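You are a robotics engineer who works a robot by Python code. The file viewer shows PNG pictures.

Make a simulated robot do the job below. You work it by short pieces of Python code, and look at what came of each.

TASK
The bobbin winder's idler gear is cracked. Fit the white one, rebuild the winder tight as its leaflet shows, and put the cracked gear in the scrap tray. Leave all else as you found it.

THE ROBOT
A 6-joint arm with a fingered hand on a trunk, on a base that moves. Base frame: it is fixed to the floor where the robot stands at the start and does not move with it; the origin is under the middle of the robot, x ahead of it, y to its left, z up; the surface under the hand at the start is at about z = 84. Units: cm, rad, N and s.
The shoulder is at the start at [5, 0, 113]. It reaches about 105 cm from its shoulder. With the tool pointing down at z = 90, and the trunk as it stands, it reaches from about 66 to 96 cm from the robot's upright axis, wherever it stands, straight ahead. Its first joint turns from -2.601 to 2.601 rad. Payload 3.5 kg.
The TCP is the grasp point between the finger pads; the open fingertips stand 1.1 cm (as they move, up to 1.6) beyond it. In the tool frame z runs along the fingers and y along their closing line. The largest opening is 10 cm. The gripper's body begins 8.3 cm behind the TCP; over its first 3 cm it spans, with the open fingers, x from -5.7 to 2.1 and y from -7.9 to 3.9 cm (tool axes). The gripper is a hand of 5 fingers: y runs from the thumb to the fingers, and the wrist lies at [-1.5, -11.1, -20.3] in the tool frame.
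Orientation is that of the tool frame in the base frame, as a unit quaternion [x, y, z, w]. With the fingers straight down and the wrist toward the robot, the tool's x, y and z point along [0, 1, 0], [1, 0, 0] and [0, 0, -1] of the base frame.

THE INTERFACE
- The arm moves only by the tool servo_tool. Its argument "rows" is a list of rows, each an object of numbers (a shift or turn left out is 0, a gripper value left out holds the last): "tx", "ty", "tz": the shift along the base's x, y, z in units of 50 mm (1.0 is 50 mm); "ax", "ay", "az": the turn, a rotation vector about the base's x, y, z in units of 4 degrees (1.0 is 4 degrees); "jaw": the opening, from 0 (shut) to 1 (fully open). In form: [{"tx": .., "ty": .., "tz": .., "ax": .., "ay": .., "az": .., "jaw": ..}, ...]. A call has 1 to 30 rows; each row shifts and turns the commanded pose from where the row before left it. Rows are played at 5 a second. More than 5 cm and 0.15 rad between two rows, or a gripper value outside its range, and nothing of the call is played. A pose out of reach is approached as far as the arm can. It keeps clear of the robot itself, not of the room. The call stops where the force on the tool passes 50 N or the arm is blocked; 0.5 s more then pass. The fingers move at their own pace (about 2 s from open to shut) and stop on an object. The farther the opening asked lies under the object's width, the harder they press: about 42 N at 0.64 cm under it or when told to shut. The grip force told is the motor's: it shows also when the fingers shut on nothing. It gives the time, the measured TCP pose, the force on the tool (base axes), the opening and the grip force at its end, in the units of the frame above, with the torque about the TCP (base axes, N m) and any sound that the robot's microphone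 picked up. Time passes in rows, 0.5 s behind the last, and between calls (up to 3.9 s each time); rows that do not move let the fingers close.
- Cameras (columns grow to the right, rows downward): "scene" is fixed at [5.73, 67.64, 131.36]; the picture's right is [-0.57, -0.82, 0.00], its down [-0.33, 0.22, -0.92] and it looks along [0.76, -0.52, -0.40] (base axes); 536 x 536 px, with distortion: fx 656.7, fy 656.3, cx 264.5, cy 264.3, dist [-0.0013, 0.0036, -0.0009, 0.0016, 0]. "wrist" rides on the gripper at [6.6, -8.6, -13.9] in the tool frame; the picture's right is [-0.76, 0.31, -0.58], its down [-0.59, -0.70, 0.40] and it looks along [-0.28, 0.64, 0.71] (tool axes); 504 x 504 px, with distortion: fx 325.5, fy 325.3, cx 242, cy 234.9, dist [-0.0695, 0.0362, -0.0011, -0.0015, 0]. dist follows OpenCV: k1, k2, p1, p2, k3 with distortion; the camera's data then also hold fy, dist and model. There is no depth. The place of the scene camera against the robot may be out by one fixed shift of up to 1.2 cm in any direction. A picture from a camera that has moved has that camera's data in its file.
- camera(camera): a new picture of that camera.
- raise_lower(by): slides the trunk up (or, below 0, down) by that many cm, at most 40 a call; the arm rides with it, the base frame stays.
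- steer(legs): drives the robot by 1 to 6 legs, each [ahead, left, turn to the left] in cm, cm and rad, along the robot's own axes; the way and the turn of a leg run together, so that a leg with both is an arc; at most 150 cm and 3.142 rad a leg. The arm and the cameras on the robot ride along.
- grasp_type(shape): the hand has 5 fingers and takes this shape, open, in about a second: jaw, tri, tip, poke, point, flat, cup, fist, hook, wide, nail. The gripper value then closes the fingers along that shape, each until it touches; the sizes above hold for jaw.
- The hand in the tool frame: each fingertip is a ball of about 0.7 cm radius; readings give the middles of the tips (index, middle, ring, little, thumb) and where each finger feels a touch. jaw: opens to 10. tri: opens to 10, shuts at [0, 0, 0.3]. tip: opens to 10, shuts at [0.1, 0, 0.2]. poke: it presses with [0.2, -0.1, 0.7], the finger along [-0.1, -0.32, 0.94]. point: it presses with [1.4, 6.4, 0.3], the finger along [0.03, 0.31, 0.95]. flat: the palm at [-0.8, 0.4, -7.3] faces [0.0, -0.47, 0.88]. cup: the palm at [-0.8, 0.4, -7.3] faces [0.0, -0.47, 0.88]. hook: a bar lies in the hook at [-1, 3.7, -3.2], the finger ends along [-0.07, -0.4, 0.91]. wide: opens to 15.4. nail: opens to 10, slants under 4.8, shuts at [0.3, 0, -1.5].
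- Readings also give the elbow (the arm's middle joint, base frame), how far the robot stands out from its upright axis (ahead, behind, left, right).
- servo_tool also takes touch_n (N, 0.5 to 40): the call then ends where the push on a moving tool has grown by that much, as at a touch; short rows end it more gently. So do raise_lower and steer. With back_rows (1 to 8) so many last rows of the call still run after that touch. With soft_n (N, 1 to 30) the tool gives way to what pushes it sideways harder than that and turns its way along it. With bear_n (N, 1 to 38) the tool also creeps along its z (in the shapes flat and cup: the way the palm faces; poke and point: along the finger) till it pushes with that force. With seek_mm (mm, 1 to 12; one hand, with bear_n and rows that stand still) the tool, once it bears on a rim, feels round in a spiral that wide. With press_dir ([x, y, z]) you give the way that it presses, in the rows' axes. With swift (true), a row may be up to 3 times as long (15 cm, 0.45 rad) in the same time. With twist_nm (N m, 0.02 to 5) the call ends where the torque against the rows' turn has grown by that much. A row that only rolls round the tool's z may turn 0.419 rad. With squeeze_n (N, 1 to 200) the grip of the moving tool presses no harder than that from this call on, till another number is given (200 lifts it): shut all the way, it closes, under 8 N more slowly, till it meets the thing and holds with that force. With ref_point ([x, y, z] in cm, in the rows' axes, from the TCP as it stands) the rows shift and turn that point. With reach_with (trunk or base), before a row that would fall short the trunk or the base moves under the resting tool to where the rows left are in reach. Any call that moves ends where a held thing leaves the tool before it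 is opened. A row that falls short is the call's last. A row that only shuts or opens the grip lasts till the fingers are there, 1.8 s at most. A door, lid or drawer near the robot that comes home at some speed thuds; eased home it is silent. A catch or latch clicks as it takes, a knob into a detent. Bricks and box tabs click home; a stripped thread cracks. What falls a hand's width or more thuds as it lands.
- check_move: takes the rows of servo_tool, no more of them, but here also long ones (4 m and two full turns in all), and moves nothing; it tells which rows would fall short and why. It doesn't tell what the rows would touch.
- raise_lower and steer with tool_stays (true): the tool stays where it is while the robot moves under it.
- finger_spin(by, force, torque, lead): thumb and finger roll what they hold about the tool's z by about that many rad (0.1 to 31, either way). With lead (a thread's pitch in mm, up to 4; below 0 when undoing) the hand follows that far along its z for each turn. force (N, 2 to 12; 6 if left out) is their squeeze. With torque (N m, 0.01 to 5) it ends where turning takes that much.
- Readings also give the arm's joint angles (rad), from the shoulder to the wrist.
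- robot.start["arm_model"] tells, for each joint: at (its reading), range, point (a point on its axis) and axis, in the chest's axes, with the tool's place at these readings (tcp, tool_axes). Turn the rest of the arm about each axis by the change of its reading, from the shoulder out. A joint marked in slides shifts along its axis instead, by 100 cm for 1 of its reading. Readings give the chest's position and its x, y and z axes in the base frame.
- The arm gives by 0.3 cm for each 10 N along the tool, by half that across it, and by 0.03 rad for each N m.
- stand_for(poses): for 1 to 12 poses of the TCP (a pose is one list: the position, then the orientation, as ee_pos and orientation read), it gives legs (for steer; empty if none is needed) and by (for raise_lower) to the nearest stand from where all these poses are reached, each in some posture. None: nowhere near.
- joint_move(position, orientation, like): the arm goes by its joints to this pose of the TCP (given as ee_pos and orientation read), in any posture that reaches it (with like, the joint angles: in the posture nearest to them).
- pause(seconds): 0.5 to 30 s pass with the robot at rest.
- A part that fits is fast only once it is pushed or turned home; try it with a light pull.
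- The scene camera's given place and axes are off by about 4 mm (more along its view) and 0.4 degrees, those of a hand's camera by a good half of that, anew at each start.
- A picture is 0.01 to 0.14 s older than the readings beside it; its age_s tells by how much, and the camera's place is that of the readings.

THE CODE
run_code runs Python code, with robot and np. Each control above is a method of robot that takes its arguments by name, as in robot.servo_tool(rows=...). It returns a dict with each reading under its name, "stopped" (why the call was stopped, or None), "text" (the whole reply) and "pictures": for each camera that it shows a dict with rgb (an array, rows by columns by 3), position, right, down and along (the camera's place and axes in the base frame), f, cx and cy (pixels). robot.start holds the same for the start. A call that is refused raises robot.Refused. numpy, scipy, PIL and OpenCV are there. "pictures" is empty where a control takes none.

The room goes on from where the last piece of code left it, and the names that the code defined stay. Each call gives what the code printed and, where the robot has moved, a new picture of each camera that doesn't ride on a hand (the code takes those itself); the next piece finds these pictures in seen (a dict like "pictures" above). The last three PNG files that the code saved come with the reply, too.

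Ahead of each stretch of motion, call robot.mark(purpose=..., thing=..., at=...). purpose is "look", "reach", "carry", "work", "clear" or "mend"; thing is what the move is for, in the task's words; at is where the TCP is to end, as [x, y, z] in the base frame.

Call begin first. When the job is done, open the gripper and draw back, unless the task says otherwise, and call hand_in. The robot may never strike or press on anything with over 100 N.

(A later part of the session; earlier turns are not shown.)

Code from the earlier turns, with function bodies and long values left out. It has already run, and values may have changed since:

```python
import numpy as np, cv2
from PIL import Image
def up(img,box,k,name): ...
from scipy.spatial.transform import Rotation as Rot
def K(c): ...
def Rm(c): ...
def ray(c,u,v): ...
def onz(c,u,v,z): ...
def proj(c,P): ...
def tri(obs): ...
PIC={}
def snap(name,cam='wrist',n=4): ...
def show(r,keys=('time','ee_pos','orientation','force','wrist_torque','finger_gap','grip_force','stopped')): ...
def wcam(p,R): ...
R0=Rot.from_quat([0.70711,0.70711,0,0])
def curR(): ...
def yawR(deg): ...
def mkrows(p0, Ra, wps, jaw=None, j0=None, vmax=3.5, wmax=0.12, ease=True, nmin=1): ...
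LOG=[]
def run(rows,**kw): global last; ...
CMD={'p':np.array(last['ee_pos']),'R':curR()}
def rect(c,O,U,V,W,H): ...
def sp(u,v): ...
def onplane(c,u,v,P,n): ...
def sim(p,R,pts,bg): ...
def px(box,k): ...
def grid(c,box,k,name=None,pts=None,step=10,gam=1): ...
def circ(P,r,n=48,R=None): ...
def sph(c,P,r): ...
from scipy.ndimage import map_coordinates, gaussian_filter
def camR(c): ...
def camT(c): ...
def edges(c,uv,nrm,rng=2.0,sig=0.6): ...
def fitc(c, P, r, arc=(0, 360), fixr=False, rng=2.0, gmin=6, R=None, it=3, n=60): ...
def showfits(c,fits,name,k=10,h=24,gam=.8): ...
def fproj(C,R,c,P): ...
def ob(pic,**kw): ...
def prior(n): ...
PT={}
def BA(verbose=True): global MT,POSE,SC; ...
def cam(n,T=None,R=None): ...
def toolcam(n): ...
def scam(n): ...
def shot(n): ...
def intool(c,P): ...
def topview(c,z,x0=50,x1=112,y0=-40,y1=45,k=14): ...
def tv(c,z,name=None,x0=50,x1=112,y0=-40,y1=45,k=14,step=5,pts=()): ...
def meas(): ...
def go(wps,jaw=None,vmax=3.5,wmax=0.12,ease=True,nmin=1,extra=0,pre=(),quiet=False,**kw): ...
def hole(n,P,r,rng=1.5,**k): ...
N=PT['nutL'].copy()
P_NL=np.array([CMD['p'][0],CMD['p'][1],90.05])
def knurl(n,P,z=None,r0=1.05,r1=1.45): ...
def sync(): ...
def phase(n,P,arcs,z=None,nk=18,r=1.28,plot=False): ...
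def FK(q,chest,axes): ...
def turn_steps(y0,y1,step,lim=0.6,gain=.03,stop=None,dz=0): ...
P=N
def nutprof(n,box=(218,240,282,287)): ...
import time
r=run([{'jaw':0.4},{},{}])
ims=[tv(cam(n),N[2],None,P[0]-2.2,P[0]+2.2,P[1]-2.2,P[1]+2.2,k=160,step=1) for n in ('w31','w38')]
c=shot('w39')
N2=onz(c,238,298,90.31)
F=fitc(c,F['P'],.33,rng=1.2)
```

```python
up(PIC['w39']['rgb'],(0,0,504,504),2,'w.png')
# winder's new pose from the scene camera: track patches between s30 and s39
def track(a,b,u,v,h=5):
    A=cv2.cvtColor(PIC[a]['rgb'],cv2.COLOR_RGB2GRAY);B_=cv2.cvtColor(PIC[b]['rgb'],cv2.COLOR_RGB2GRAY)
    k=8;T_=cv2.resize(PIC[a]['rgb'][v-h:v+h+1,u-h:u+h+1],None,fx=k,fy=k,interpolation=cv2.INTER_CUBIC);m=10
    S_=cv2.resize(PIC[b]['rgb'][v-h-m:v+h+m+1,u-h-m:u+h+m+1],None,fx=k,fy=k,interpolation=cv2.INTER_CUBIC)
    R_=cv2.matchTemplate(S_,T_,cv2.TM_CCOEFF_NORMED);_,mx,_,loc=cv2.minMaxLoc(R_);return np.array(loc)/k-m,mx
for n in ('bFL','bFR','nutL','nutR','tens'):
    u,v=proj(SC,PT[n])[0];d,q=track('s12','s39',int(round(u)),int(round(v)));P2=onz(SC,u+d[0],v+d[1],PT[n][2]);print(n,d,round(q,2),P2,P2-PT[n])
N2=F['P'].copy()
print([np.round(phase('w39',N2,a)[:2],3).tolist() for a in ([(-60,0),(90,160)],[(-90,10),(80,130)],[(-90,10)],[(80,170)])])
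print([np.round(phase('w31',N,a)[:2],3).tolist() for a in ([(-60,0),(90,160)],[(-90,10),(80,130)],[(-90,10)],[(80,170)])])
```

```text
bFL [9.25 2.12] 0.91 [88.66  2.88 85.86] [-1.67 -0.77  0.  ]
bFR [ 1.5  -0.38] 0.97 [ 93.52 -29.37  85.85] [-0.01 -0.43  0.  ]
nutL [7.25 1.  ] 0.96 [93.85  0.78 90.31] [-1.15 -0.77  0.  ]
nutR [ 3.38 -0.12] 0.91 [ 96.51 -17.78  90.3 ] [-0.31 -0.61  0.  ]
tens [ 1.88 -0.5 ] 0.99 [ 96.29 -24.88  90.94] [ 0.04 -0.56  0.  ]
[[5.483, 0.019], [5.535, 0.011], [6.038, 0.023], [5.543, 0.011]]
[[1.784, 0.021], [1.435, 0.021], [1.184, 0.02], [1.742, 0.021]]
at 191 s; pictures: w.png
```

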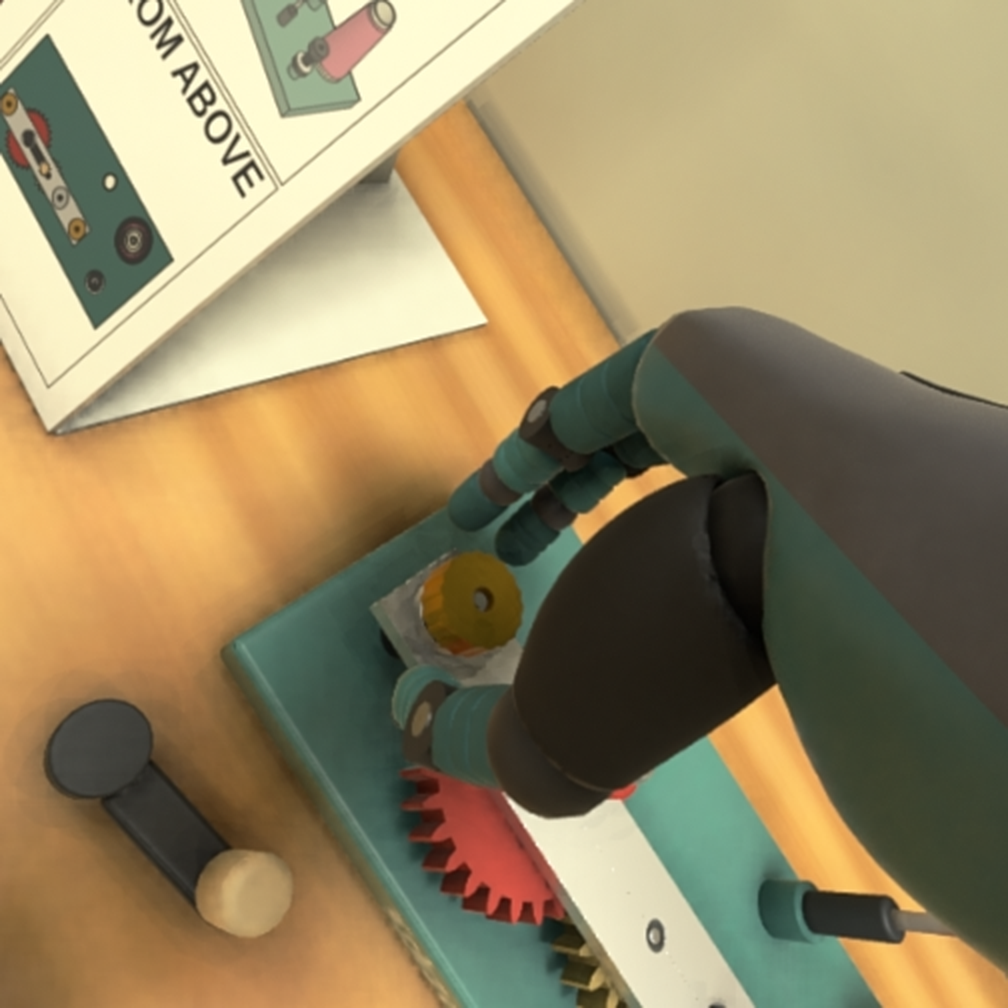

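```python
N=N2.copy()
robot.mark(purpose='work',thing='left thumb nut',at=[N[0],N[1],90.0])
go([(np.array([N[0]-.05,N[1]+.03,90.05]),yawR(-30))],jaw=.33,wmax=.14)
c=shot('w40');F=fitc(c,N,.33,rng=3);F=fitc(c,F['P'],.33,rng=1.2);print(F['P'],intool(c,F['P']))
def nut_in_tool(n,ztool=-.27):
    c=toolcam(n);best=None
    # the bore of the nut, seen in the tool frame
    for dx in np.arange(-.6,.61,.15):
        for dy in np.arange(-.45,.46,.15):
            uv=proj(c,circ([dx,dy,ztool],.27,16));uo=proj(c,circ([dx,dy,ztool],.5,16));im=c['rgb'].astype(float);g=im[...,0]-im[...,2]
            sc=map_coordinates(g,uo.T[::-1],order=1).mean()-map_coordinates(g,np.vstack([uv,proj(c,[dx,dy,ztool])]).T[::-1],order=1).mean()
            if best is None or sc>best[0]: best=(sc,dx,dy)
    return fitc(c,[best[1],best[2],ztool],.33,rng=1.8)['P']
def strip(names,P,name,h=1.8,k=110):
    ims=[tv(cam(n),P[2],None,P[0]-h,P[0]+h,P[1]-h,P[1]+h,k=k,step=1) for n in names];m=int(2*h*k)-2;ims=[i[:m,:m] for i in ims]
    while len(ims)%4 and len(ims)>4: ims.append(ims[0]*0)
    Image.fromarray((255*(np.vstack([np.hstack(ims[i:i+4]) for i in range(0,len(ims),4)])/255.)**.6).astype(np.uint8)).save(name)
def wrench(tag,P,y0,y1,step=6,fmax=12,lim=.8,done=None):
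    names=[];n=int(round(abs(y1-y0)/step));sg=np.sign(y1-y0);d=np.zeros(3);tq=[]
    for k in range(1,n+1):
        y=y0+(y1-y0)*k/n;r=go([(CMD['p']+d,yawR(y))],ease=False,wmax=.14,quiet=True,twist_nm=lim)
        nm='%s_%d'%(tag,k);snap(nm,n=2);names.append(nm);q=nut_in_tool(nm);Ft=curR().inv().apply(r['force']);tq.append(r['wrist_torque'][2])
        print(round(y),r['ee_pos'],'tq',tq[-1],'F',Ft,'nut',q[:2],'g',r['grip_force'],[r['fingertips'][i][:2] for i in(0,1,4)],r['stopped'],r.get('heard',''))
        dx=np.clip(.6*q[0],-.15,.15) if abs(q[0])>.12 else 0
        if abs(Ft[0])>fmax and dx*Ft[0]<0: dx=0
        d=CMD['R'].apply([dx,0,0])*[1,1,0]
        if r['stopped'] or abs(r['fingertips'][4][0])>.62 or abs(q[0])>.6 or np.linalg.norm(r['force'])>17 or (done and done(tq)): break
    return names,tq
r=run([{'jaw':0.0},{},{},{},{},{}],squeeze_n=200);show(r);print(r.get('touch'));snap('w41')
names,tq=wrench('w41',N,-30,12)
strip(['w41']+names,N,'a.png')
```

```text
{'time': 193.2, 'ee_pos': [93.49, 0.94, 89.86], 'orientation': [0.868, 0.497, 0.004, -0.002], 'force': [0.3, -0.2, -0.4], 'wrist_torque': [0.01, -0.01, 0.0], 'finger_gap': 3.32, 'grip_force': 0.0, 'stopped': None}
w40 cmd [93.63  0.86 90.05] cam [93.38  1.15 89.78] tcp [93.49  0.94 89.86] tips [0.81, 2.26, 0.42] [-0.04, -2.47, 0.31]
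[93.78  0.82 90.31] [ 0.    0.32 -0.42]
{'time': 195.7, 'ee_pos': [93.33, 1.15, 89.9], 'orientation': [0.867, 0.498, 0.004, -0.001], 'force': [-1.5, 1.8, -0.8], 'wrist_torque': [-0.01, -0.01, 0.06], 'finger_gap': 1.22, 'grip_force': 42.7, 'stopped': None}
[[0.72, 1.37, 0.44], [-0.7, 1.5, 0.41], None, None, [-0.02, -0.65, 0.17]]
touch: [[0.92, 1.28, 0.34], [-0.71, 1.46, 0.27], -, -, [0.13, -0.78, 0.18]]
-24 [93.29, 1.06, 89.81] tq -0.02 F [-1.68 -4.18 -0.19] nut [-0.01  0.48] g 42.0 [[1.11, 1.57], [-1.02, 1.66], [0.22, -1.16]] None 
touch: [[0.76, 1.48, 0.45], [-0.77, 1.36, 0.33], -, -, [0.26, -0.82, 0.18]]
-18 [93.36, 0.83, 89.79] tq -0.08 F [-4.38 -2.96  0.78] nut [0.05 0.44] g 42.2 [[1.01, 1.69], [-0.99, 1.62], [0.34, -1.21]] None 
touch: [[0.8, 1.28, 0.39], [-0.68, 1.33, 0.27], -, -, [0.47, -0.71, 0.24]]
-12 [93.32, 0.79, 89.79] tq -0.13 F [-6.48 -2.31  0.17] nut [0.14 0.46] g 41.9 [[1.01, 1.69], [-1.09, 1.52], [0.6, -1.22]] None 
touch: [[0.7, 1.42, 0.41], [-0.71, 1.38, 0.3], -, -, [0.49, -0.79, 0.18]]
-6 [93.34, 0.79, 89.78] tq -0.13 F [-7.63 -3.91 -0.38] nut [0.09 0.45] g 42.4 [[1.01, 1.69], [-1.01, 1.61], [0.47, -1.16]] None 
touch: [[0.81, 1.32, 0.4], [-0.73, 1.43, 0.38], -, -, [-0.07, -0.86, 0.3]]
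0 [93.31, 0.88, 89.83] tq -0.12 F [-1.84 -2.97  0.1 ] nut [-0.03  0.42] g 42.0 [[1.02, 1.55], [-0.96, 1.7], [0.04, -1.18]] None 
touch: [[0.56, 0.75, 0.2], [-0.66, 1.41, 0.42], -, -, [-1.14, -0.68, -0.06]]
6 [93.34, 1.27, 89.75] tq -0.06 F [ 4.78 -3.65  0.8 ] nut [-0.55  0.41] g 42.0 [[1.02, 0.93], [-0.8, 1.9], [-1.35, -1.07]] None
at 199 s; pictures: scene, a.png
```

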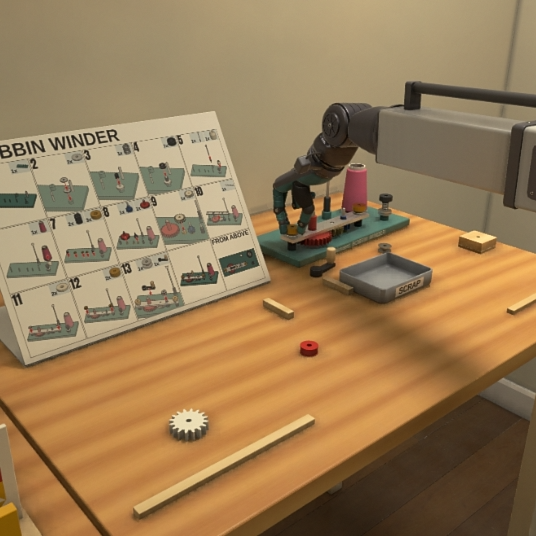

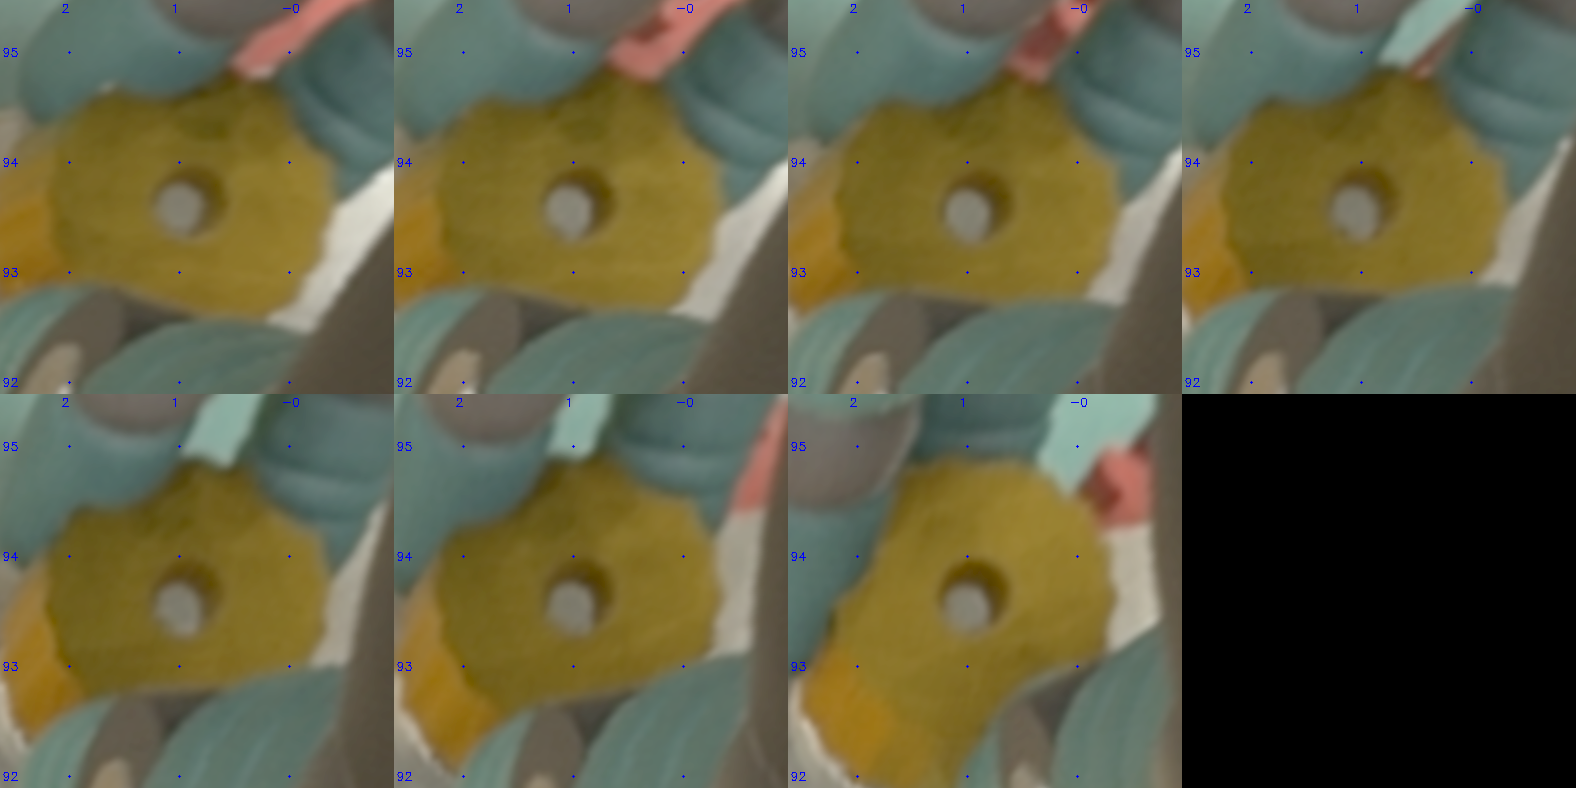

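```python
r=run([{'jaw':0.36}]);show(r);print(r['fingertips'])
c=shot('w42');q=nut_in_tool('w42',-.5);print(q)
last=robot.grasp_type(shape='tip');sync()
go([(np.array([N[0],N[1],90.05]),yawR(8.4))],jaw=.33,nmin=2)
c=shot('w43');q=nut_in_tool('w43');print(q,np.round(phase('w43',N,[(-60,0),(90,160)])[:2],3))
snap('s43','scene');print(nutprof('s39',(218,240,289,294)));print(nutprof('s43',(218,240,289,294)))
strip(['w39','w42','w43'],N,'a.png',h=2.2,k=130)
```

```text
{'time': 202.3, 'ee_pos': [93.36, 1.25, 89.72], 'orientation': [0.672, 0.741, 0.003, 0.002], 'force': [-0.4, 1.1, 0.5], 'wrist_torque': [0.0, 0.0, -0.03], 'finger_gap': 3.64, 'grip_force': 0.0, 'stopped': None}
[[0.91, 2.46, 0.42], [-0.86, 2.45, 0.4], [-2.4, -1.65, -4.13], [-3.29, -1.6, -4.91], [-0.05, -2.59, 0.34]]
w42 cmd [93.65  0.95 90.05] cam [93.39  1.3  89.72] tcp [93.36  1.25 89.72] tips [0.91, 2.46, 0.42] [-0.05, -2.59, 0.34]
[-0.43  0.23 -0.5 ]
{'time': 204.3, 'ee_pos': [93.19, 0.85, 90.5], 'orientation': [0.655, 0.756, 0.001, -0.007], 'force': [0.2, -0.7, 0.1], 'wrist_torque': [0.0, -0.01, 0.03], 'finger_gap': 6.52, 'grip_force': 0.0, 'stopped': None}
w43 cmd [93.68  0.83 90.05] cam [93.14  0.83 90.33] tcp [93.19  0.85 90.5 ] tips [-0.03, 3.74, 0.41] [-0.03, -3.78, 0.22]
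[ 0.18 -0.54 -0.27] [-6.88  0.05]
[126. 127. 128. 127. 123. 113.  96.  80.  71.  71.  79.  90.  99. 103. 101.  91.  68.  43.  30.  28.  32.  41.]
[126. 127. 128. 127. 126. 122. 113. 100.  84.  74.  73.  79.  88.  93.  94.  90.  77.  57.  39.  31.  33.  39.]
at 205 s; pictures: scene, a.png
```

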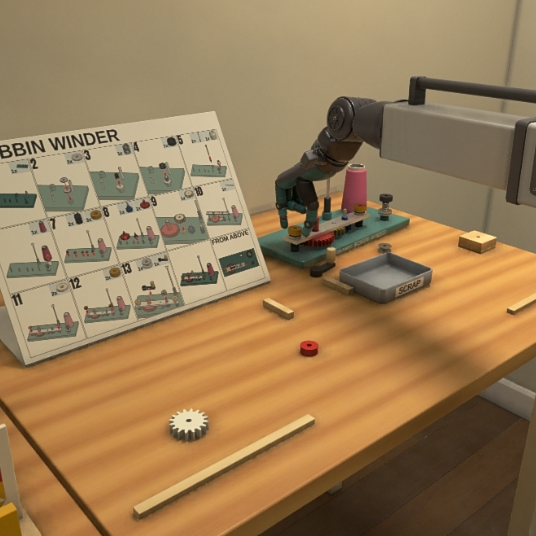

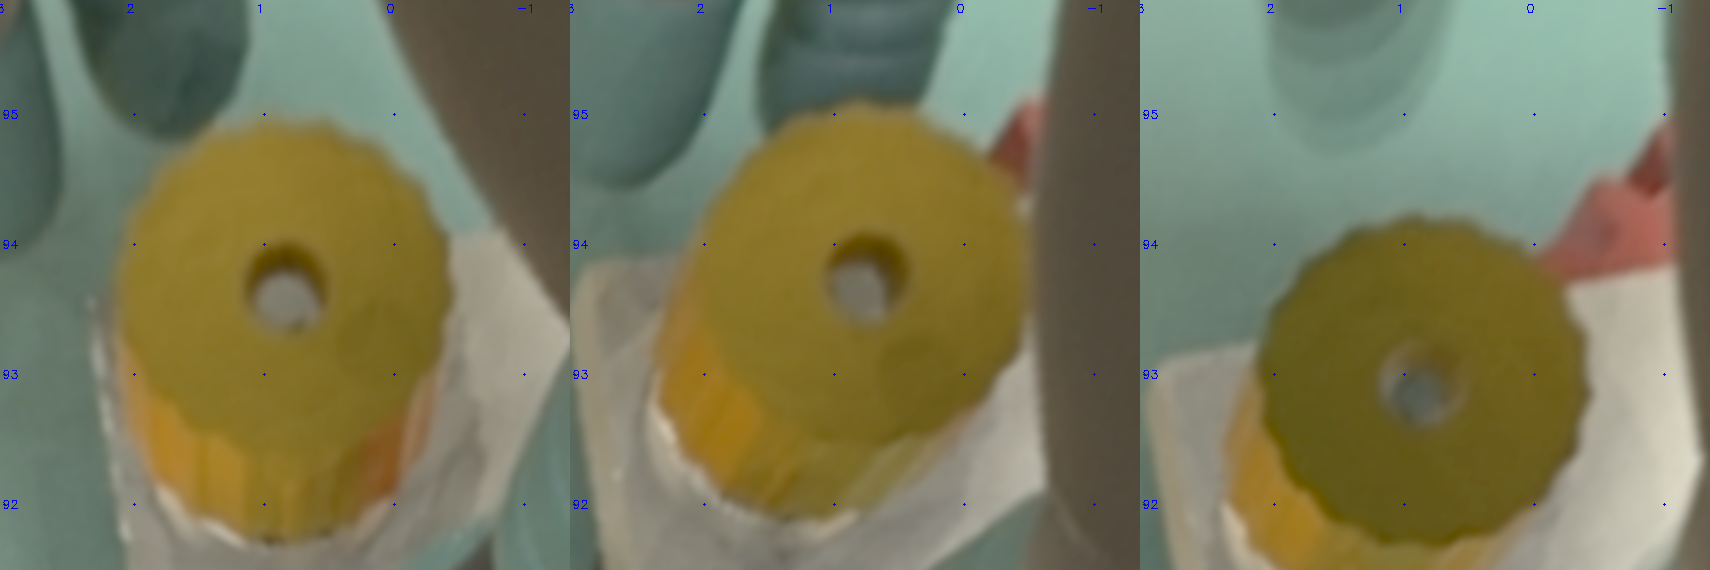

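```python
print(last['text'])
c=shot('w44');snap('s44','scene')
up(c['rgb'],(0,0,504,504),2,'w.png')
for n in ('bFL','bFR','nutL','nutR','tens'):
    u,v=proj(SC,PT[n])[0]
    d1,q=track('s12','s39',int(round(u)),int(round(v)));d2,q2=track('s39','s44',int(round(u+d1[0])),int(round(v+d1[1])));d=d1+d2
    P2=onz(SC,u+d[0],v+d[1],PT[n][2]);print(n,d,round(q2,2),P2,P2-PT[n])
Image.fromarray(np.vstack([grid(scam(n),(250,195,420,285),7,gam=.8) for n in('s39','s44')])).save('b.png')
```

```text
time: 204.3
ee_pos: [93.19, 0.85, 90.5]
orientation: [0.655, 0.756, 0.001, -0.007]
force: [0.2, -0.7, 0.1]
wrist_torque: [0.0, -0.01, 0.03]
finger_gap: 6.52
grip_force: 0.0
shape: tip
fingertips: [[-0.03, 3.74, 0.41], [-0.81, -1.2, -3.22], [-2.27, -1.57, -4.07], [-3.39, -1.62, -4.73], [-0.03, -3.78, 0.22]]
joint angles: [0.037, 1.539, 0.0, 0.208, 0.145, -0.915, -0.227]
elbow: [72.7, -2.22, 111.07]
joints allow a turn about the tool's z of: [1.92, -1.396]
trunk travel left (down, up): [-62.5, 8.5]
robot x, y, heading: [8.87, 0.09, -0.0]
stands out: [88.8, 31.6, 31.0, 31.0]
chest position: [8.81, 0.07, 112.97]
chest axes: [[1.0, 0.0, 0.0003], [0.0, 1.0, -0.0006], [-0.0003, 0.0006, 1.0]]
w44 cmd [93.68  0.83 90.05] cam [93.14  0.83 90.33] tcp [93.19  0.85 90.5 ] tips [-0.03, 3.74, 0.41] [-0.03, -3.78, 0.22]
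bFL [13.12  3.75] 0.92 [87.71  2.76 85.86] [-2.62 -0.88  0.  ]
bFR [ 1.38 -0.38] 1.0 [ 93.54 -29.35  85.85] [ 0.01 -0.41  0.  ]
nutL [9.5  2.12] 0.98 [93.16  0.8  90.31] [-1.84 -0.75  0.  ]
nutR [4.12 0.38] 0.97 [ 96.19 -17.69  90.3 ] [-0.63 -0.52  0.  ]
tens [ 2.  -0.5] 1.0 [ 96.28 -24.9   90.94] [ 0.02 -0.58  0.  ]
at 205 s; pictures: w.png, b.png
```

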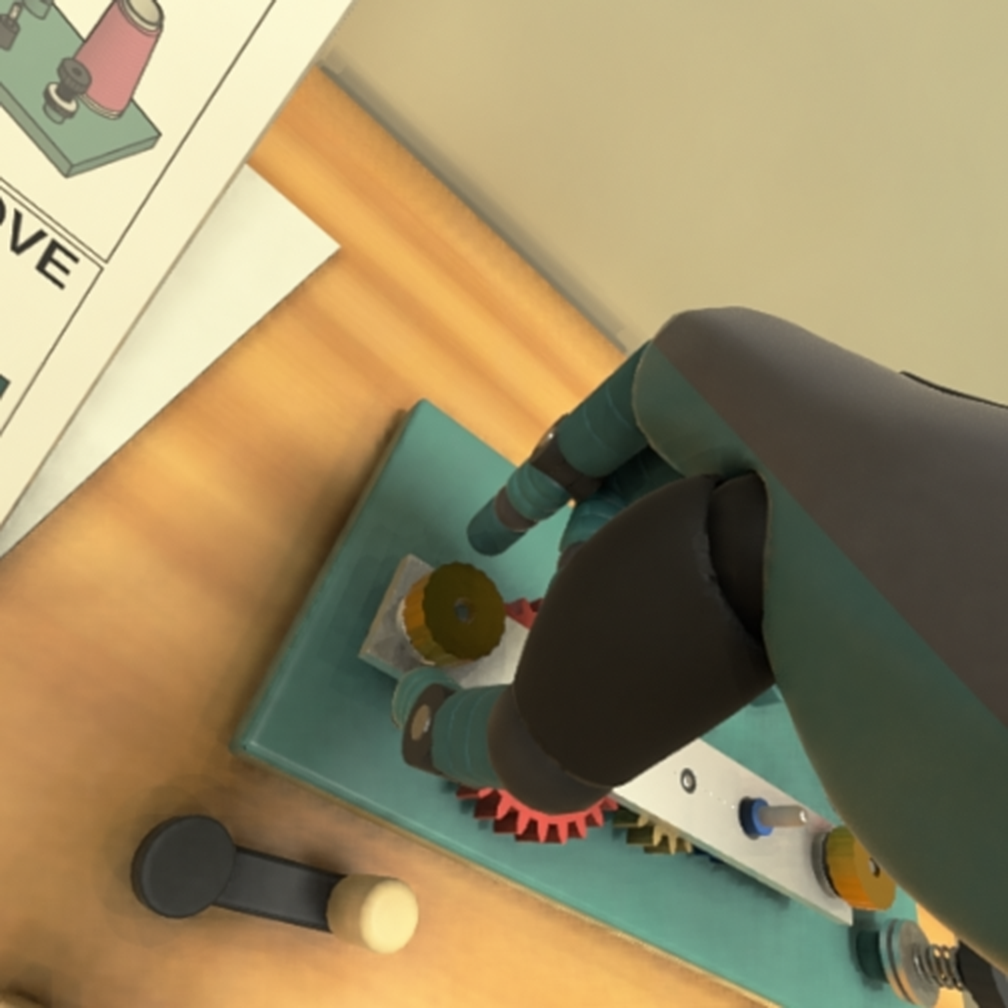

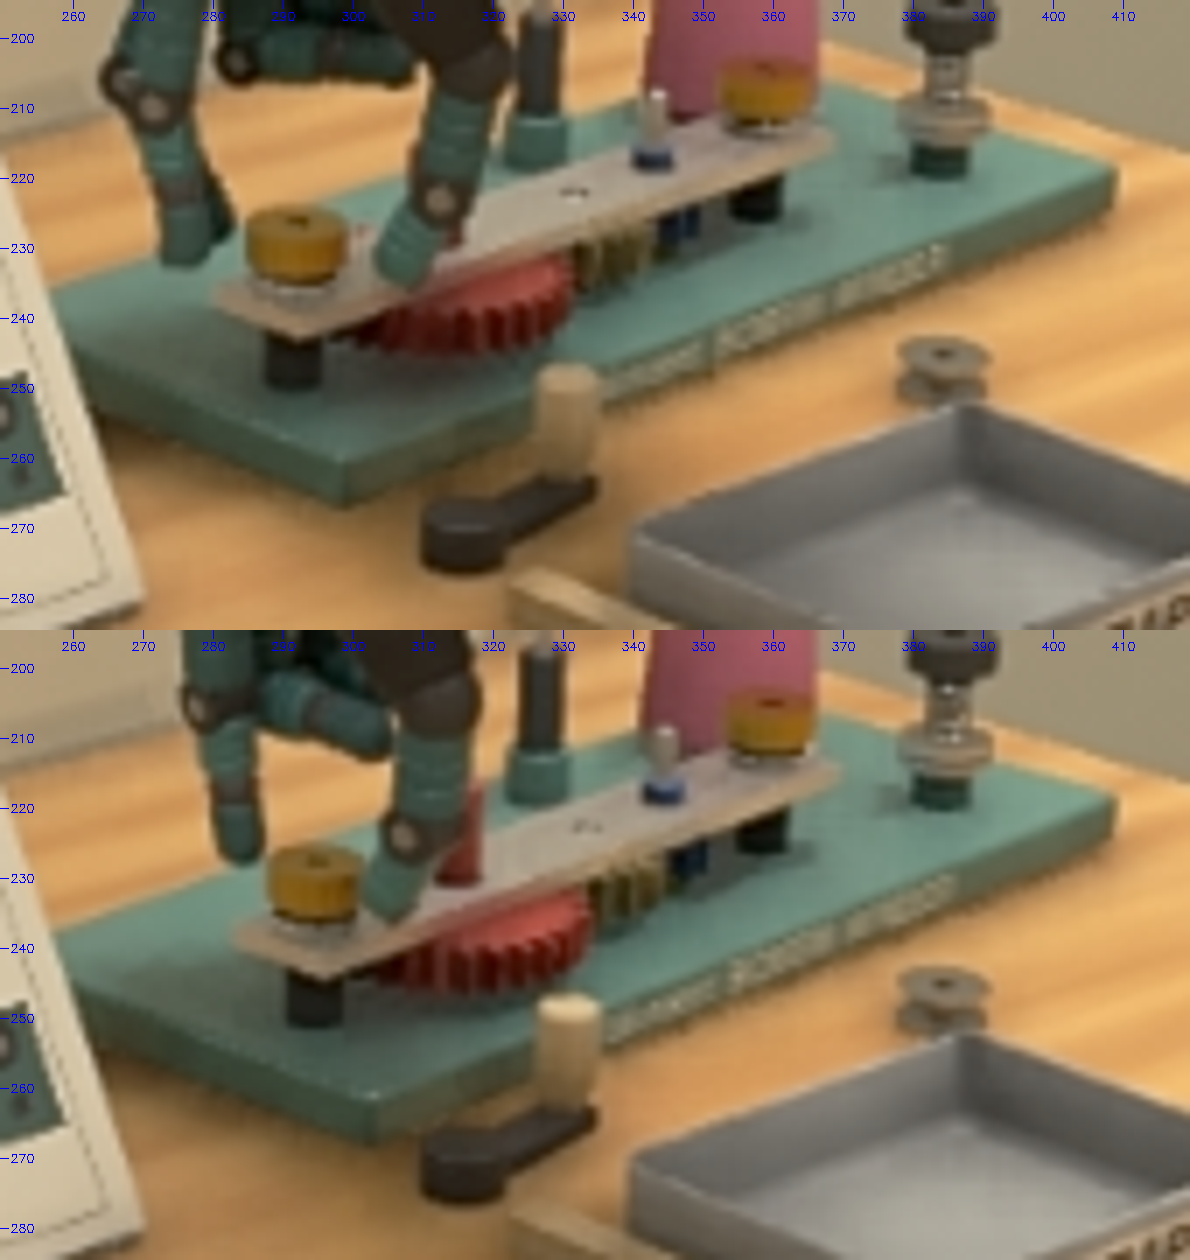

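```python
c=cam('w44',camT(PIC['w44'])/2+PIC['w44']['tcp']/2,camR(PIC['w44']));F=fitc(c,onz(c,231.5,305,90.31),.33,rng=2);N=F['P'].copy();print(N)
sync();RW=yawR(10)
robot.mark(purpose='work',thing='left thumb nut',at=[N[0],N[1],90.05])
go([(np.array([N[0],N[1],90.05]),RW)],jaw=.33,nmin=2,extra=1)
c=shot('w45');q=nut_in_tool('w45');print(q,np.round(phase('w45',N,[(-60,0),(90,160)])[:2],3));snap('s45','scene')
if abs(q[0])<.15 and abs(q[1])<.25:
    last=robot.finger_spin(by=-6.1,force=6,lead=-1.0);print(last['text']);sync()
    c=shot('w46');q=nut_in_tool('w46');print(q,np.round(phase('w46',N,[(-60,0),(90,160)])[:2],3));snap('s46','scene')
    for n in ('s45','s46'): print(nutprof(n,(218,242,292,297)))
    strip(['w45','w46'],N,'a.png',h=2.2,k=160)
    Image.fromarray(np.hstack([grid(scam(n),(265,195,335,265),10,gam=.8) for n in('s45','s46')])).save('b.png')
```

```text
[92.86  0.79 90.31]
{'time': 206.0, 'ee_pos': [92.99, 0.84, 90.05], 'orientation': [0.642, 0.767, -0.003, 0.003], 'force': [-0.3, 0.3, -0.3], 'wrist_torque': [0.0, -0.01, -0.05], 'finger_gap': 2.93, 'grip_force': 0.0, 'stopped': None}
w45 cmd [92.86  0.79 90.05] cam [93.03  0.82 90.13] tcp [92.99  0.84 90.05] tips [0.03, 2.37, 0.42] [-0.1, -2.44, 0.29]
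[ 0.06 -0.21 -0.27] [5.29 0.02]
time: 254.1
ee_pos: [93.05, 0.63, 90.31]
orientation: [0.265, 0.964, -0.005, 0.007]
force: [-0.4, 0.9, 0.7]
mean force: [-0.09, 0.17, 0.26]
wrist_torque: [-0.01, -0.01, 0.01]
finger_gap: 3.85
grip_force: 0.1
shape: tip
fingertips: [[0.07, 2.5, 0.4], [-0.83, -1.19, -3.23], [-2.31, -1.64, -4.02], [-3.33, -1.63, -4.91], [-0.02, -2.71, 0.38]]
joint angles: [0.126, 1.539, 0.0, 0.272, 0.6, -1.293, -1.262]
elbow: [78.51, -8.21, 110.99]
trunk travel left (down, up): [-62.5, 8.5]
robot x, y, heading: [8.87, 0.08, -0.0]
stands out: [90.5, 31.6, 31.0, 31.0]
chest position: [8.82, 0.05, 112.97]
chest axes: [[1.0, 0.0, 0.0002], [0.0, 1.0, -0.0005], [-0.0002, 0.0005, 1.0]]
fingers rolled: -6.109
strokes: 4
w46 cmd [93.04  0.64 90.27] cam [93.02  0.66 90.23] tcp [93.05  0.63 90.31] tips [0.07, 2.5, 0.4] [-0.02, -2.71, 0.38]
[ 0.12 -0.14 -0.27] [9.66 0.02]
[128. 128. 128. 127. 123. 111.  92.  75.  68.  66.  69.  75.  86.  94.  97.  97.  90.  71.  45.  29.  24.  27.  35.  43.]
[127. 127. 127. 126. 122. 113.  98.  84.  75.  71.  76.  87. 100. 109. 113. 111.  97.  70.  43.  29.  26.  29.  36.  43.]
at 254 s; pictures: scene, a.png, b.png
```

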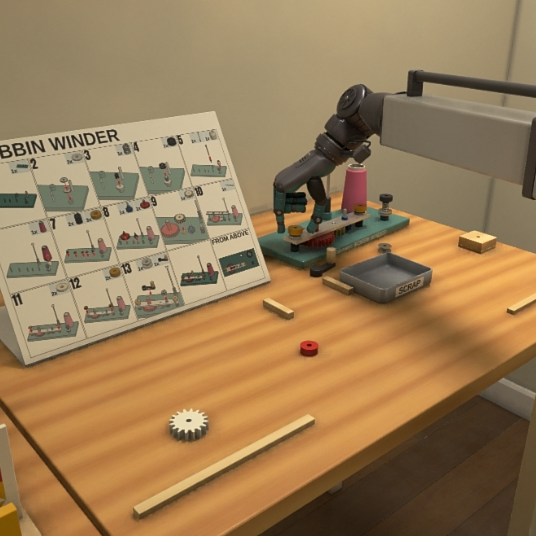

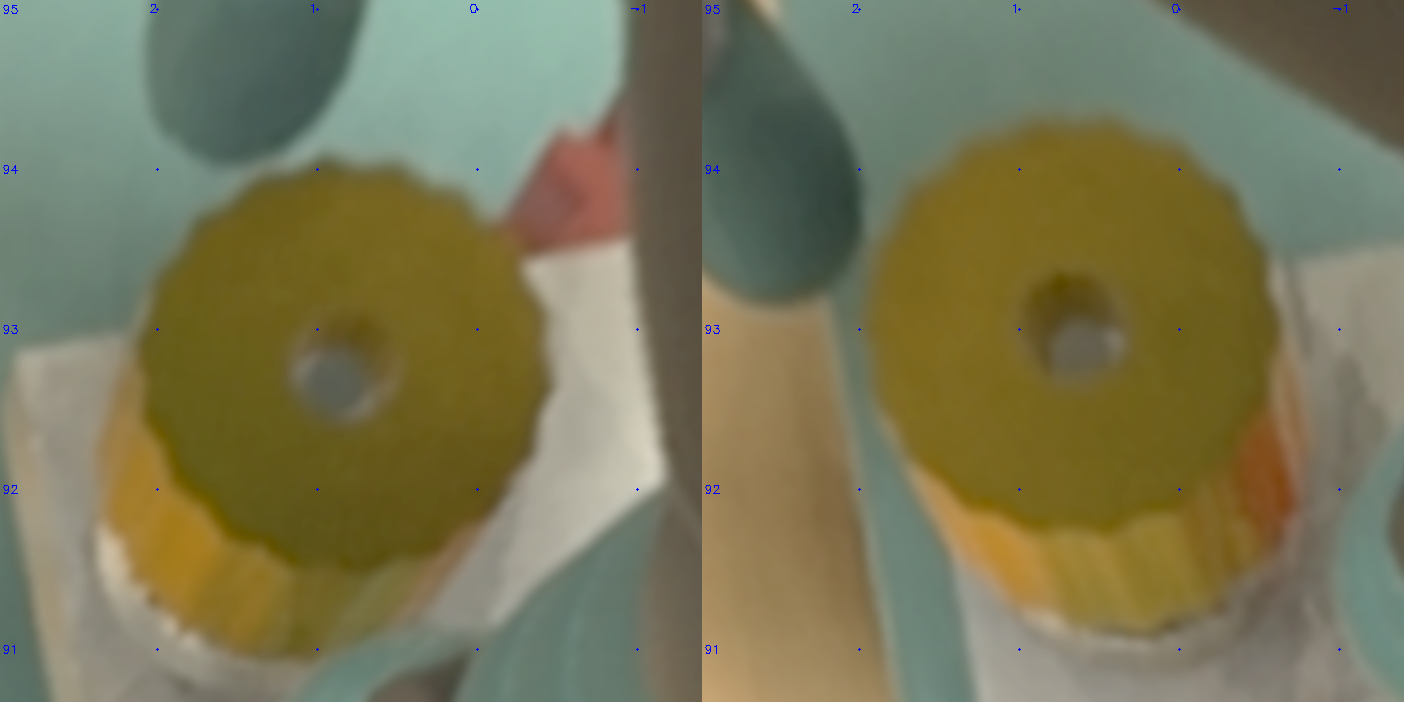

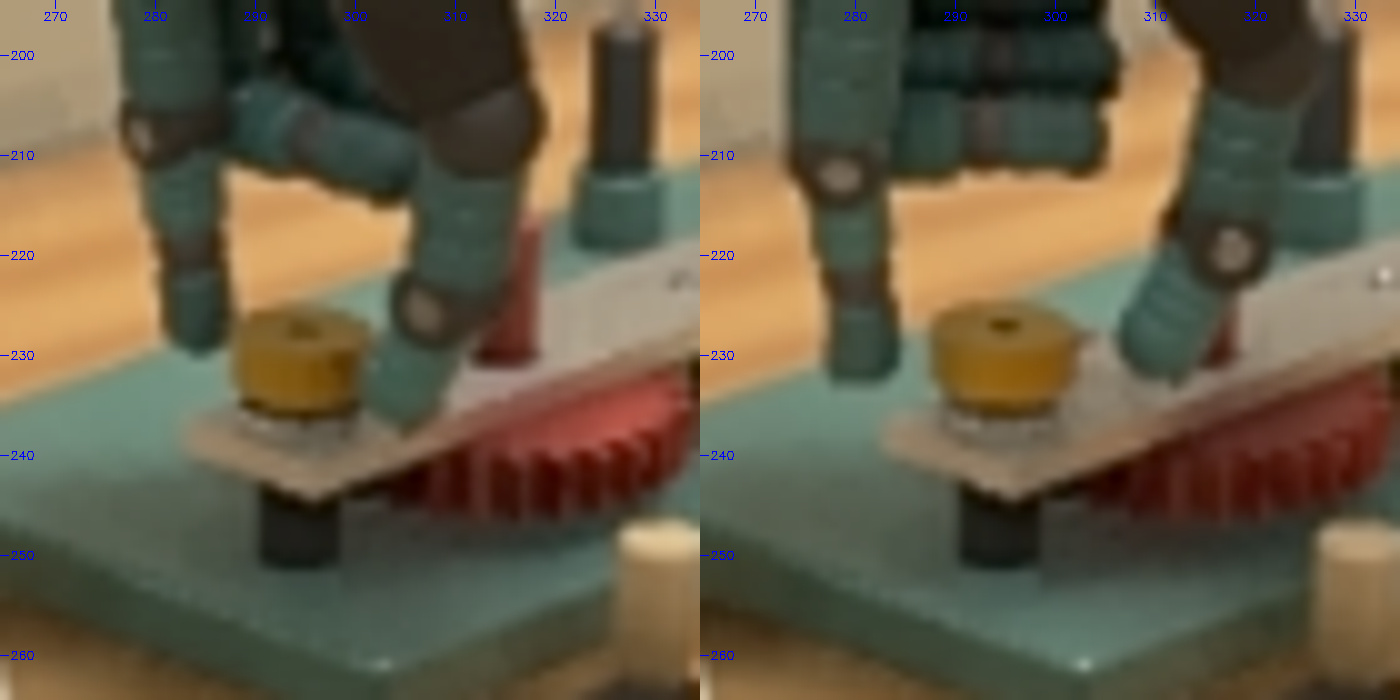

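```python
t0=time.time()
N=np.array([92.9,0.78,90.39])
go([(np.array([N[0],N[1],90.15]),RW)],wmax=.14)
c=shot('w47');q=nut_in_tool('w47');print(q)
if abs(q[0])<.2 and abs(q[1])<.3:
    last=robot.finger_spin(by=-18.8,force=6,lead=-0.8);print(last['text']);sync()
    c=shot('w48');snap('s48','scene')
    for n in ('s46','s48'): print(nutprof(n,(218,242,292,297)))
    strip(['w47','w48'],N,'a.png',h=2.2,k=160)
    Image.fromarray(np.hstack([grid(scam(n),(265,195,335,265),10,gam=.8) for n in('s46','s48')])).save('b.png')
print(time.time()-t0)
```

```text
{'time': 256.1, 'ee_pos': [92.7, 0.96, 90.05], 'orientation': [0.644, 0.765, 0.003, -0.003], 'force': [-0.8, 0.3, 0.1], 'wrist_torque': [-0.04, 0.01, -0.03], 'finger_gap': 3.85, 'grip_force': 0.0, 'stopped': None}
w47 cmd [92.9   0.78 90.15] cam [92.73  1.04 90.04] tcp [92.7   0.96 90.05] tips [0.07, 2.5, 0.4] [0.08, -2.64, 0.31]
[ 0.5  -0.35 -0.27]
2.851034641265869
at 256 s; pictures: scene
```

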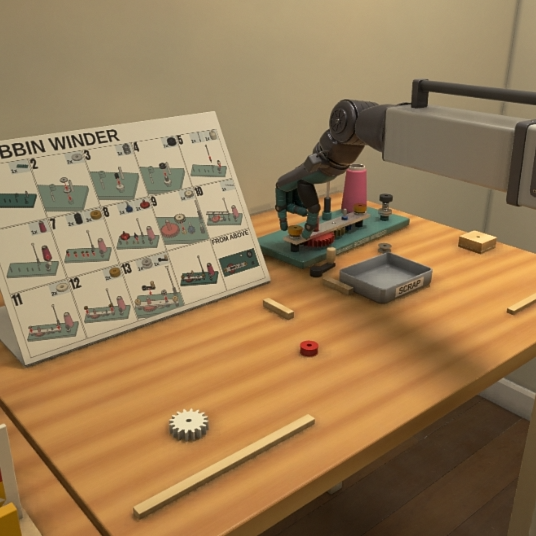

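```python
def nut_in_tool(n,ztool=-.27,arcs=((-140,-95),(-40,80))):
    c=toolcam(n);im=c['rgb'].astype(float);g=(im[...,0]-im[...,2])/(im.sum(2)+20);g=np.clip(g,0.05,.22);best=None
    for dx in np.arange(-.8,.81,.08):
        for dy in np.arange(-.64,.65,.08):
            P=[dx,dy,ztool];ui=proj(c,circ(P,1.17,36));uo=proj(c,circ(P,1.42,36));ang=np.degrees(np.arctan2(*(ui-proj(c,P)[0]).T[::-1]));m=(ang>-130)&(ang<70)
            sc=(map_coordinates(g,ui[m].T[::-1],order=1)-map_coordinates(g,uo[m].T[::-1],order=1)).mean()
            if best is None or sc>best[0]: best=(sc,dx,dy)
    return fitc(c,[best[1],best[2],ztool],1.28,fixr=True,rng=2,arc=(-130,70))['P']
for n in ('w45','w46','w47'): print(nut_in_tool(n))
q=nut_in_tool('w47');grid(PIC['w47'],(190,245,290,345),8,'a.png',pts=[(proj(toolcam('w47'),circ(q,1.28)),)],gam=.6)
```

```text
[ 0.06 -0.21 -0.27]
[ 0.14 -0.13 -0.27]
[-0.21  0.07 -0.27]
at 256 s; pictures: a.png
```

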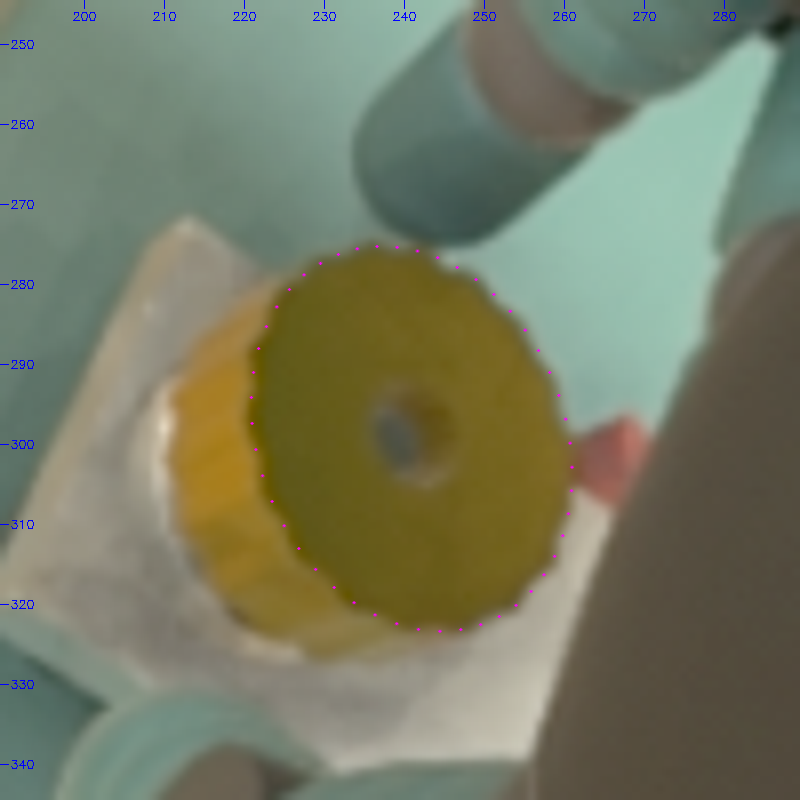

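```python
t0=time.time()
go([(CMD['p']+RW.apply([-.17,.03,0])+[0,0,.06],RW)],nmin=1)
last=robot.finger_spin(by=-18.8,force=6,lead=-0.8);print(last['text']);sync()
c=shot('w48');snap('s48','scene')
for n in ('s46','s48'): print(nutprof(n,(218,242,292,297)))
grid(PIC['w48'],(170,225,310,365),6,'a.png',gam=.6)
Image.fromarray(np.hstack([grid(scam(n),(265,195,335,265),10,gam=.8) for n in('s46','s48')])).save('b.png')
print(time.time()-t0)
```

```text
{'time': 256.6, 'ee_pos': [92.72, 0.73, 90.14], 'orientation': [0.643, 0.766, 0.002, -0.002], 'force': [0.9, -0.3, -0.4], 'wrist_torque': [-0.03, 0.0, 0.0], 'finger_gap': 3.85, 'grip_force': 0.0, 'stopped': None}
time: 325.6
ee_pos: [92.92, 0.74, 90.55]
orientation: [0.174, 0.985, -0.001, 0.003]
force: [0.6, 0.3, 0.5]
mean force: [0.06, -0.05, -0.08]
wrist_torque: [0.01, 0.02, -0.01]
finger_gap: 2.84
grip_force: 0.0
shape: tip
fingertips: [[0.01, 2.28, 0.32], [-0.92, -1.24, -3.24], [-2.39, -1.69, -4.11], [-3.28, -1.46, -4.81], [0.03, -2.39, 0.33]]
joint angles: [0.133, 1.543, 0.0, 0.293, 0.635, -1.412, -1.417]
elbow: [80.61, -8.73, 111.16]
trunk travel left (down, up): [-62.5, 8.5]
robot x, y, heading: [8.87, 0.08, -0.0]
stands out: [90.7, 31.6, 31.0, 31.0]
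chest position: [8.83, 0.05, 112.97]
chest axes: [[1.0, 0.0, 0.0002], [0.0, 1.0, -0.0005], [-0.0002, 0.0005, 1.0]]
fingers rolled: -9.425
strokes: 6
w48 cmd [92.93  0.85 90.53] cam [92.94  0.96 90.51] tcp [92.92  0.74 90.55] tips [0.01, 2.28, 0.32] [0.03, -2.39, 0.33]
[127. 127. 127. 126. 122. 113.  98.  84.  75.  71.  76.  87. 100. 109. 113. 111.  97.  70.  43.  29.  26.  29.  36.  43.]
[127. 128. 127. 125. 122. 112.  95.  79.  70.  72.  80.  92. 103. 107. 107.  97.  72.  42.  24.  21.  22.  27.  34.  42.]
86.40098261833191
at 326 s; pictures: scene, a.png, b.png
```

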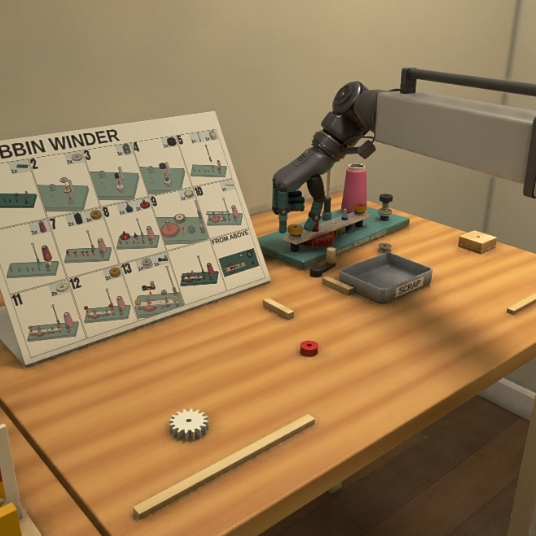

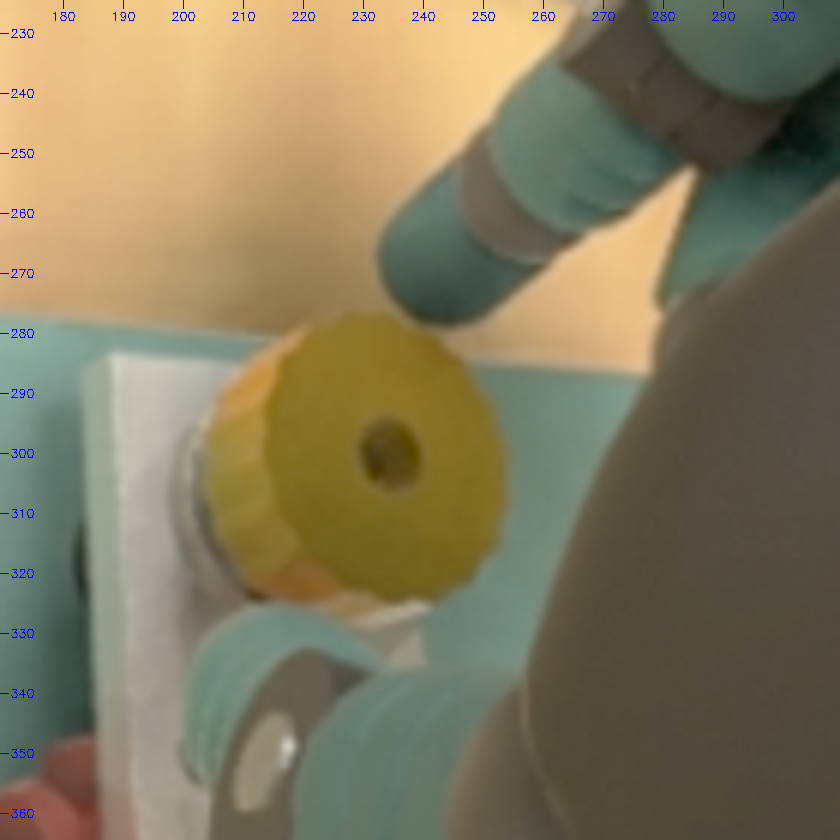

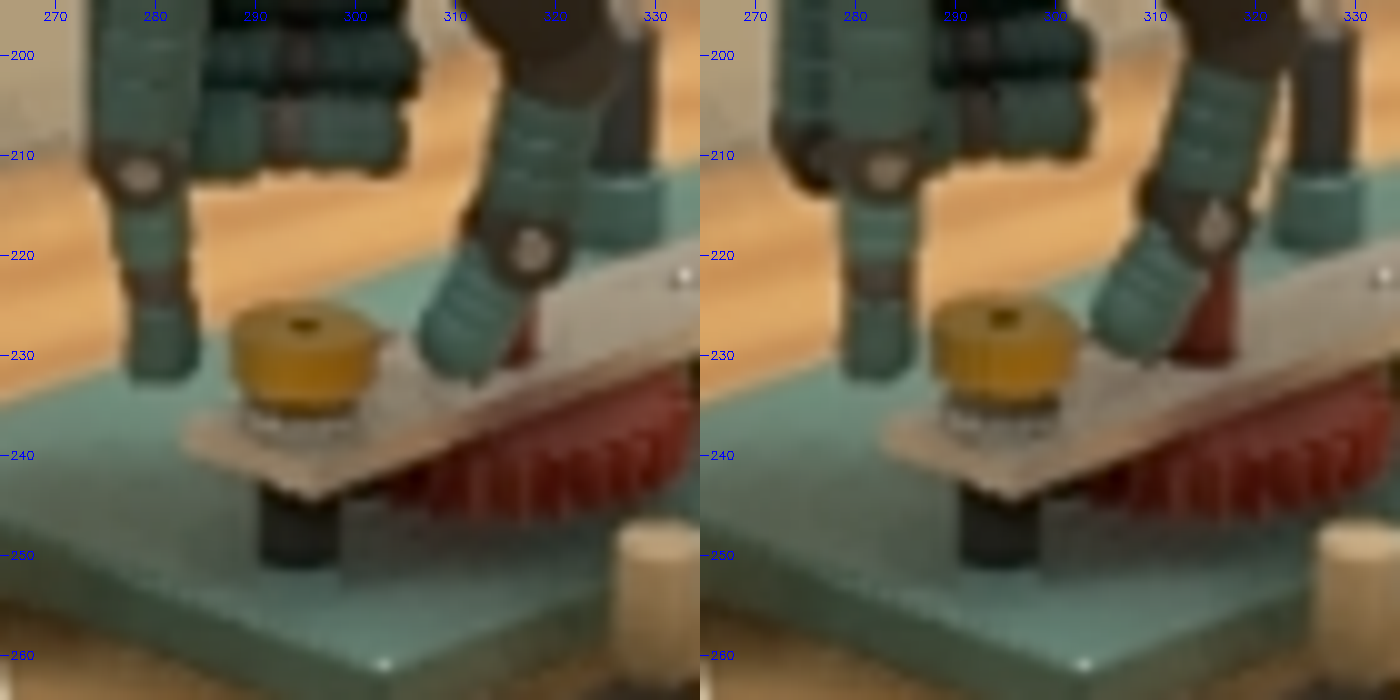

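```python
t0=time.time()
robot.mark(purpose='work',thing='left thumb nut',at=[92.9,0.78,90.6])
go([(np.array([92.98,0.66,90.42]),yawR(2))],wmax=.14)
c=shot('w49');q=nut_in_tool('w49',-.2);print(q,c['T']+c['R'].apply(q))
if abs(q[0])>.12 or abs(q[1])>.2: go([(CMD['p']+CMD['R'].apply([q[0],q[1],0])*[1,1,0],None)])
last=robot.finger_spin(by=-18.8,force=6,lead=-1.25);print(last['text']);sync()
c=shot('w50');snap('s50','scene')
for n in ('s48','s50'): print(nutprof(n,(218,242,292,297)))
grid(PIC['w50'],(170,225,310,365),6,'a.png',gam=.6)
Image.fromarray(np.hstack([grid(scam(n),(265,195,335,265),10,gam=.8) for n in('s48','s50')])).save('b.png')
print(time.time()-t0)
```

```text
{'time': 328.8, 'ee_pos': [93.0, 0.56, 90.29], 'orientation': [0.695, 0.719, 0.001, 0.0], 'force': [0.5, 0.0, 0.1], 'wrist_torque': [0.0, 0.0, 0.01], 'finger_gap': 2.84, 'grip_force': 0.0, 'stopped': None}
w49 cmd [92.98  0.66 90.42] cam [93.09  0.56 90.21] tcp [93.    0.56 90.29] tips [0.01, 2.28, 0.32] [0.03, -2.39, 0.33]
[ 0.32 -0.14 -0.2 ] [92.87  0.91 90.51]
{'time': 329.4, 'ee_pos': [92.81, 0.86, 90.43], 'orientation': [0.695, 0.719, 0.0, 0.001], 'force': [-0.4, 0.8, 0.4], 'wrist_torque': [-0.03, 0.01, -0.02], 'finger_gap': 2.84, 'grip_force': 0.0, 'stopped': None}
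time: 405.5
ee_pos: [92.93, 0.74, 90.71]
orientation: [0.159, 0.987, -0.002, 0.013]
force: [0.5, 0.9, -0.2]
mean force: [-0.05, -0.29, -0.12]
wrist_torque: [0.01, 0.05, 0.0]
finger_gap: 3.7
grip_force: 0.1
shape: tip
fingertips: [[0.13, 2.44, 0.47], [-0.86, -1.15, -3.34], [-2.39, -1.69, -4.11], [-3.35, -1.61, -4.87], [0.07, -2.55, 0.26]]
joint angles: [0.131, 1.546, 0.0, 0.293, 0.635, -1.417, -1.45]
elbow: [80.57, -8.45, 111.03]
trunk travel left (down, up): [-62.5, 8.5]
robot x, y, heading: [8.87, 0.08, -0.0]
stands out: [90.6, 31.6, 31.0, 31.0]
chest position: [8.83, 0.05, 112.97]
chest axes: [[1.0, 0.0, 0.0002], [0.0, 1.0, -0.0005], [-0.0002, 0.0005, 1.0]]
fingers rolled: -9.599
strokes: 6
w50 cmd [93.01  0.79 90.74] cam [93.09  0.85 90.77] tcp [92.93  0.74 90.71] tips [0.13, 2.44, 0.47] [0.07, -2.55, 0.26]
[127. 128. 127. 125. 122. 112.  95.  79.  70.  72.  80.  92. 103. 107. 107.  97.  72.  42.  24.  21.  22.  27.  34.  42.]
[128. 128. 127. 125. 119. 105.  87.  75.  73.  80.  93. 104. 110. 111. 103.  83.  53.  29.  20.  20.  22.  26.  34.  42.]
96.72803092002869
at 406 s; pictures: scene, a.png, b.png
```

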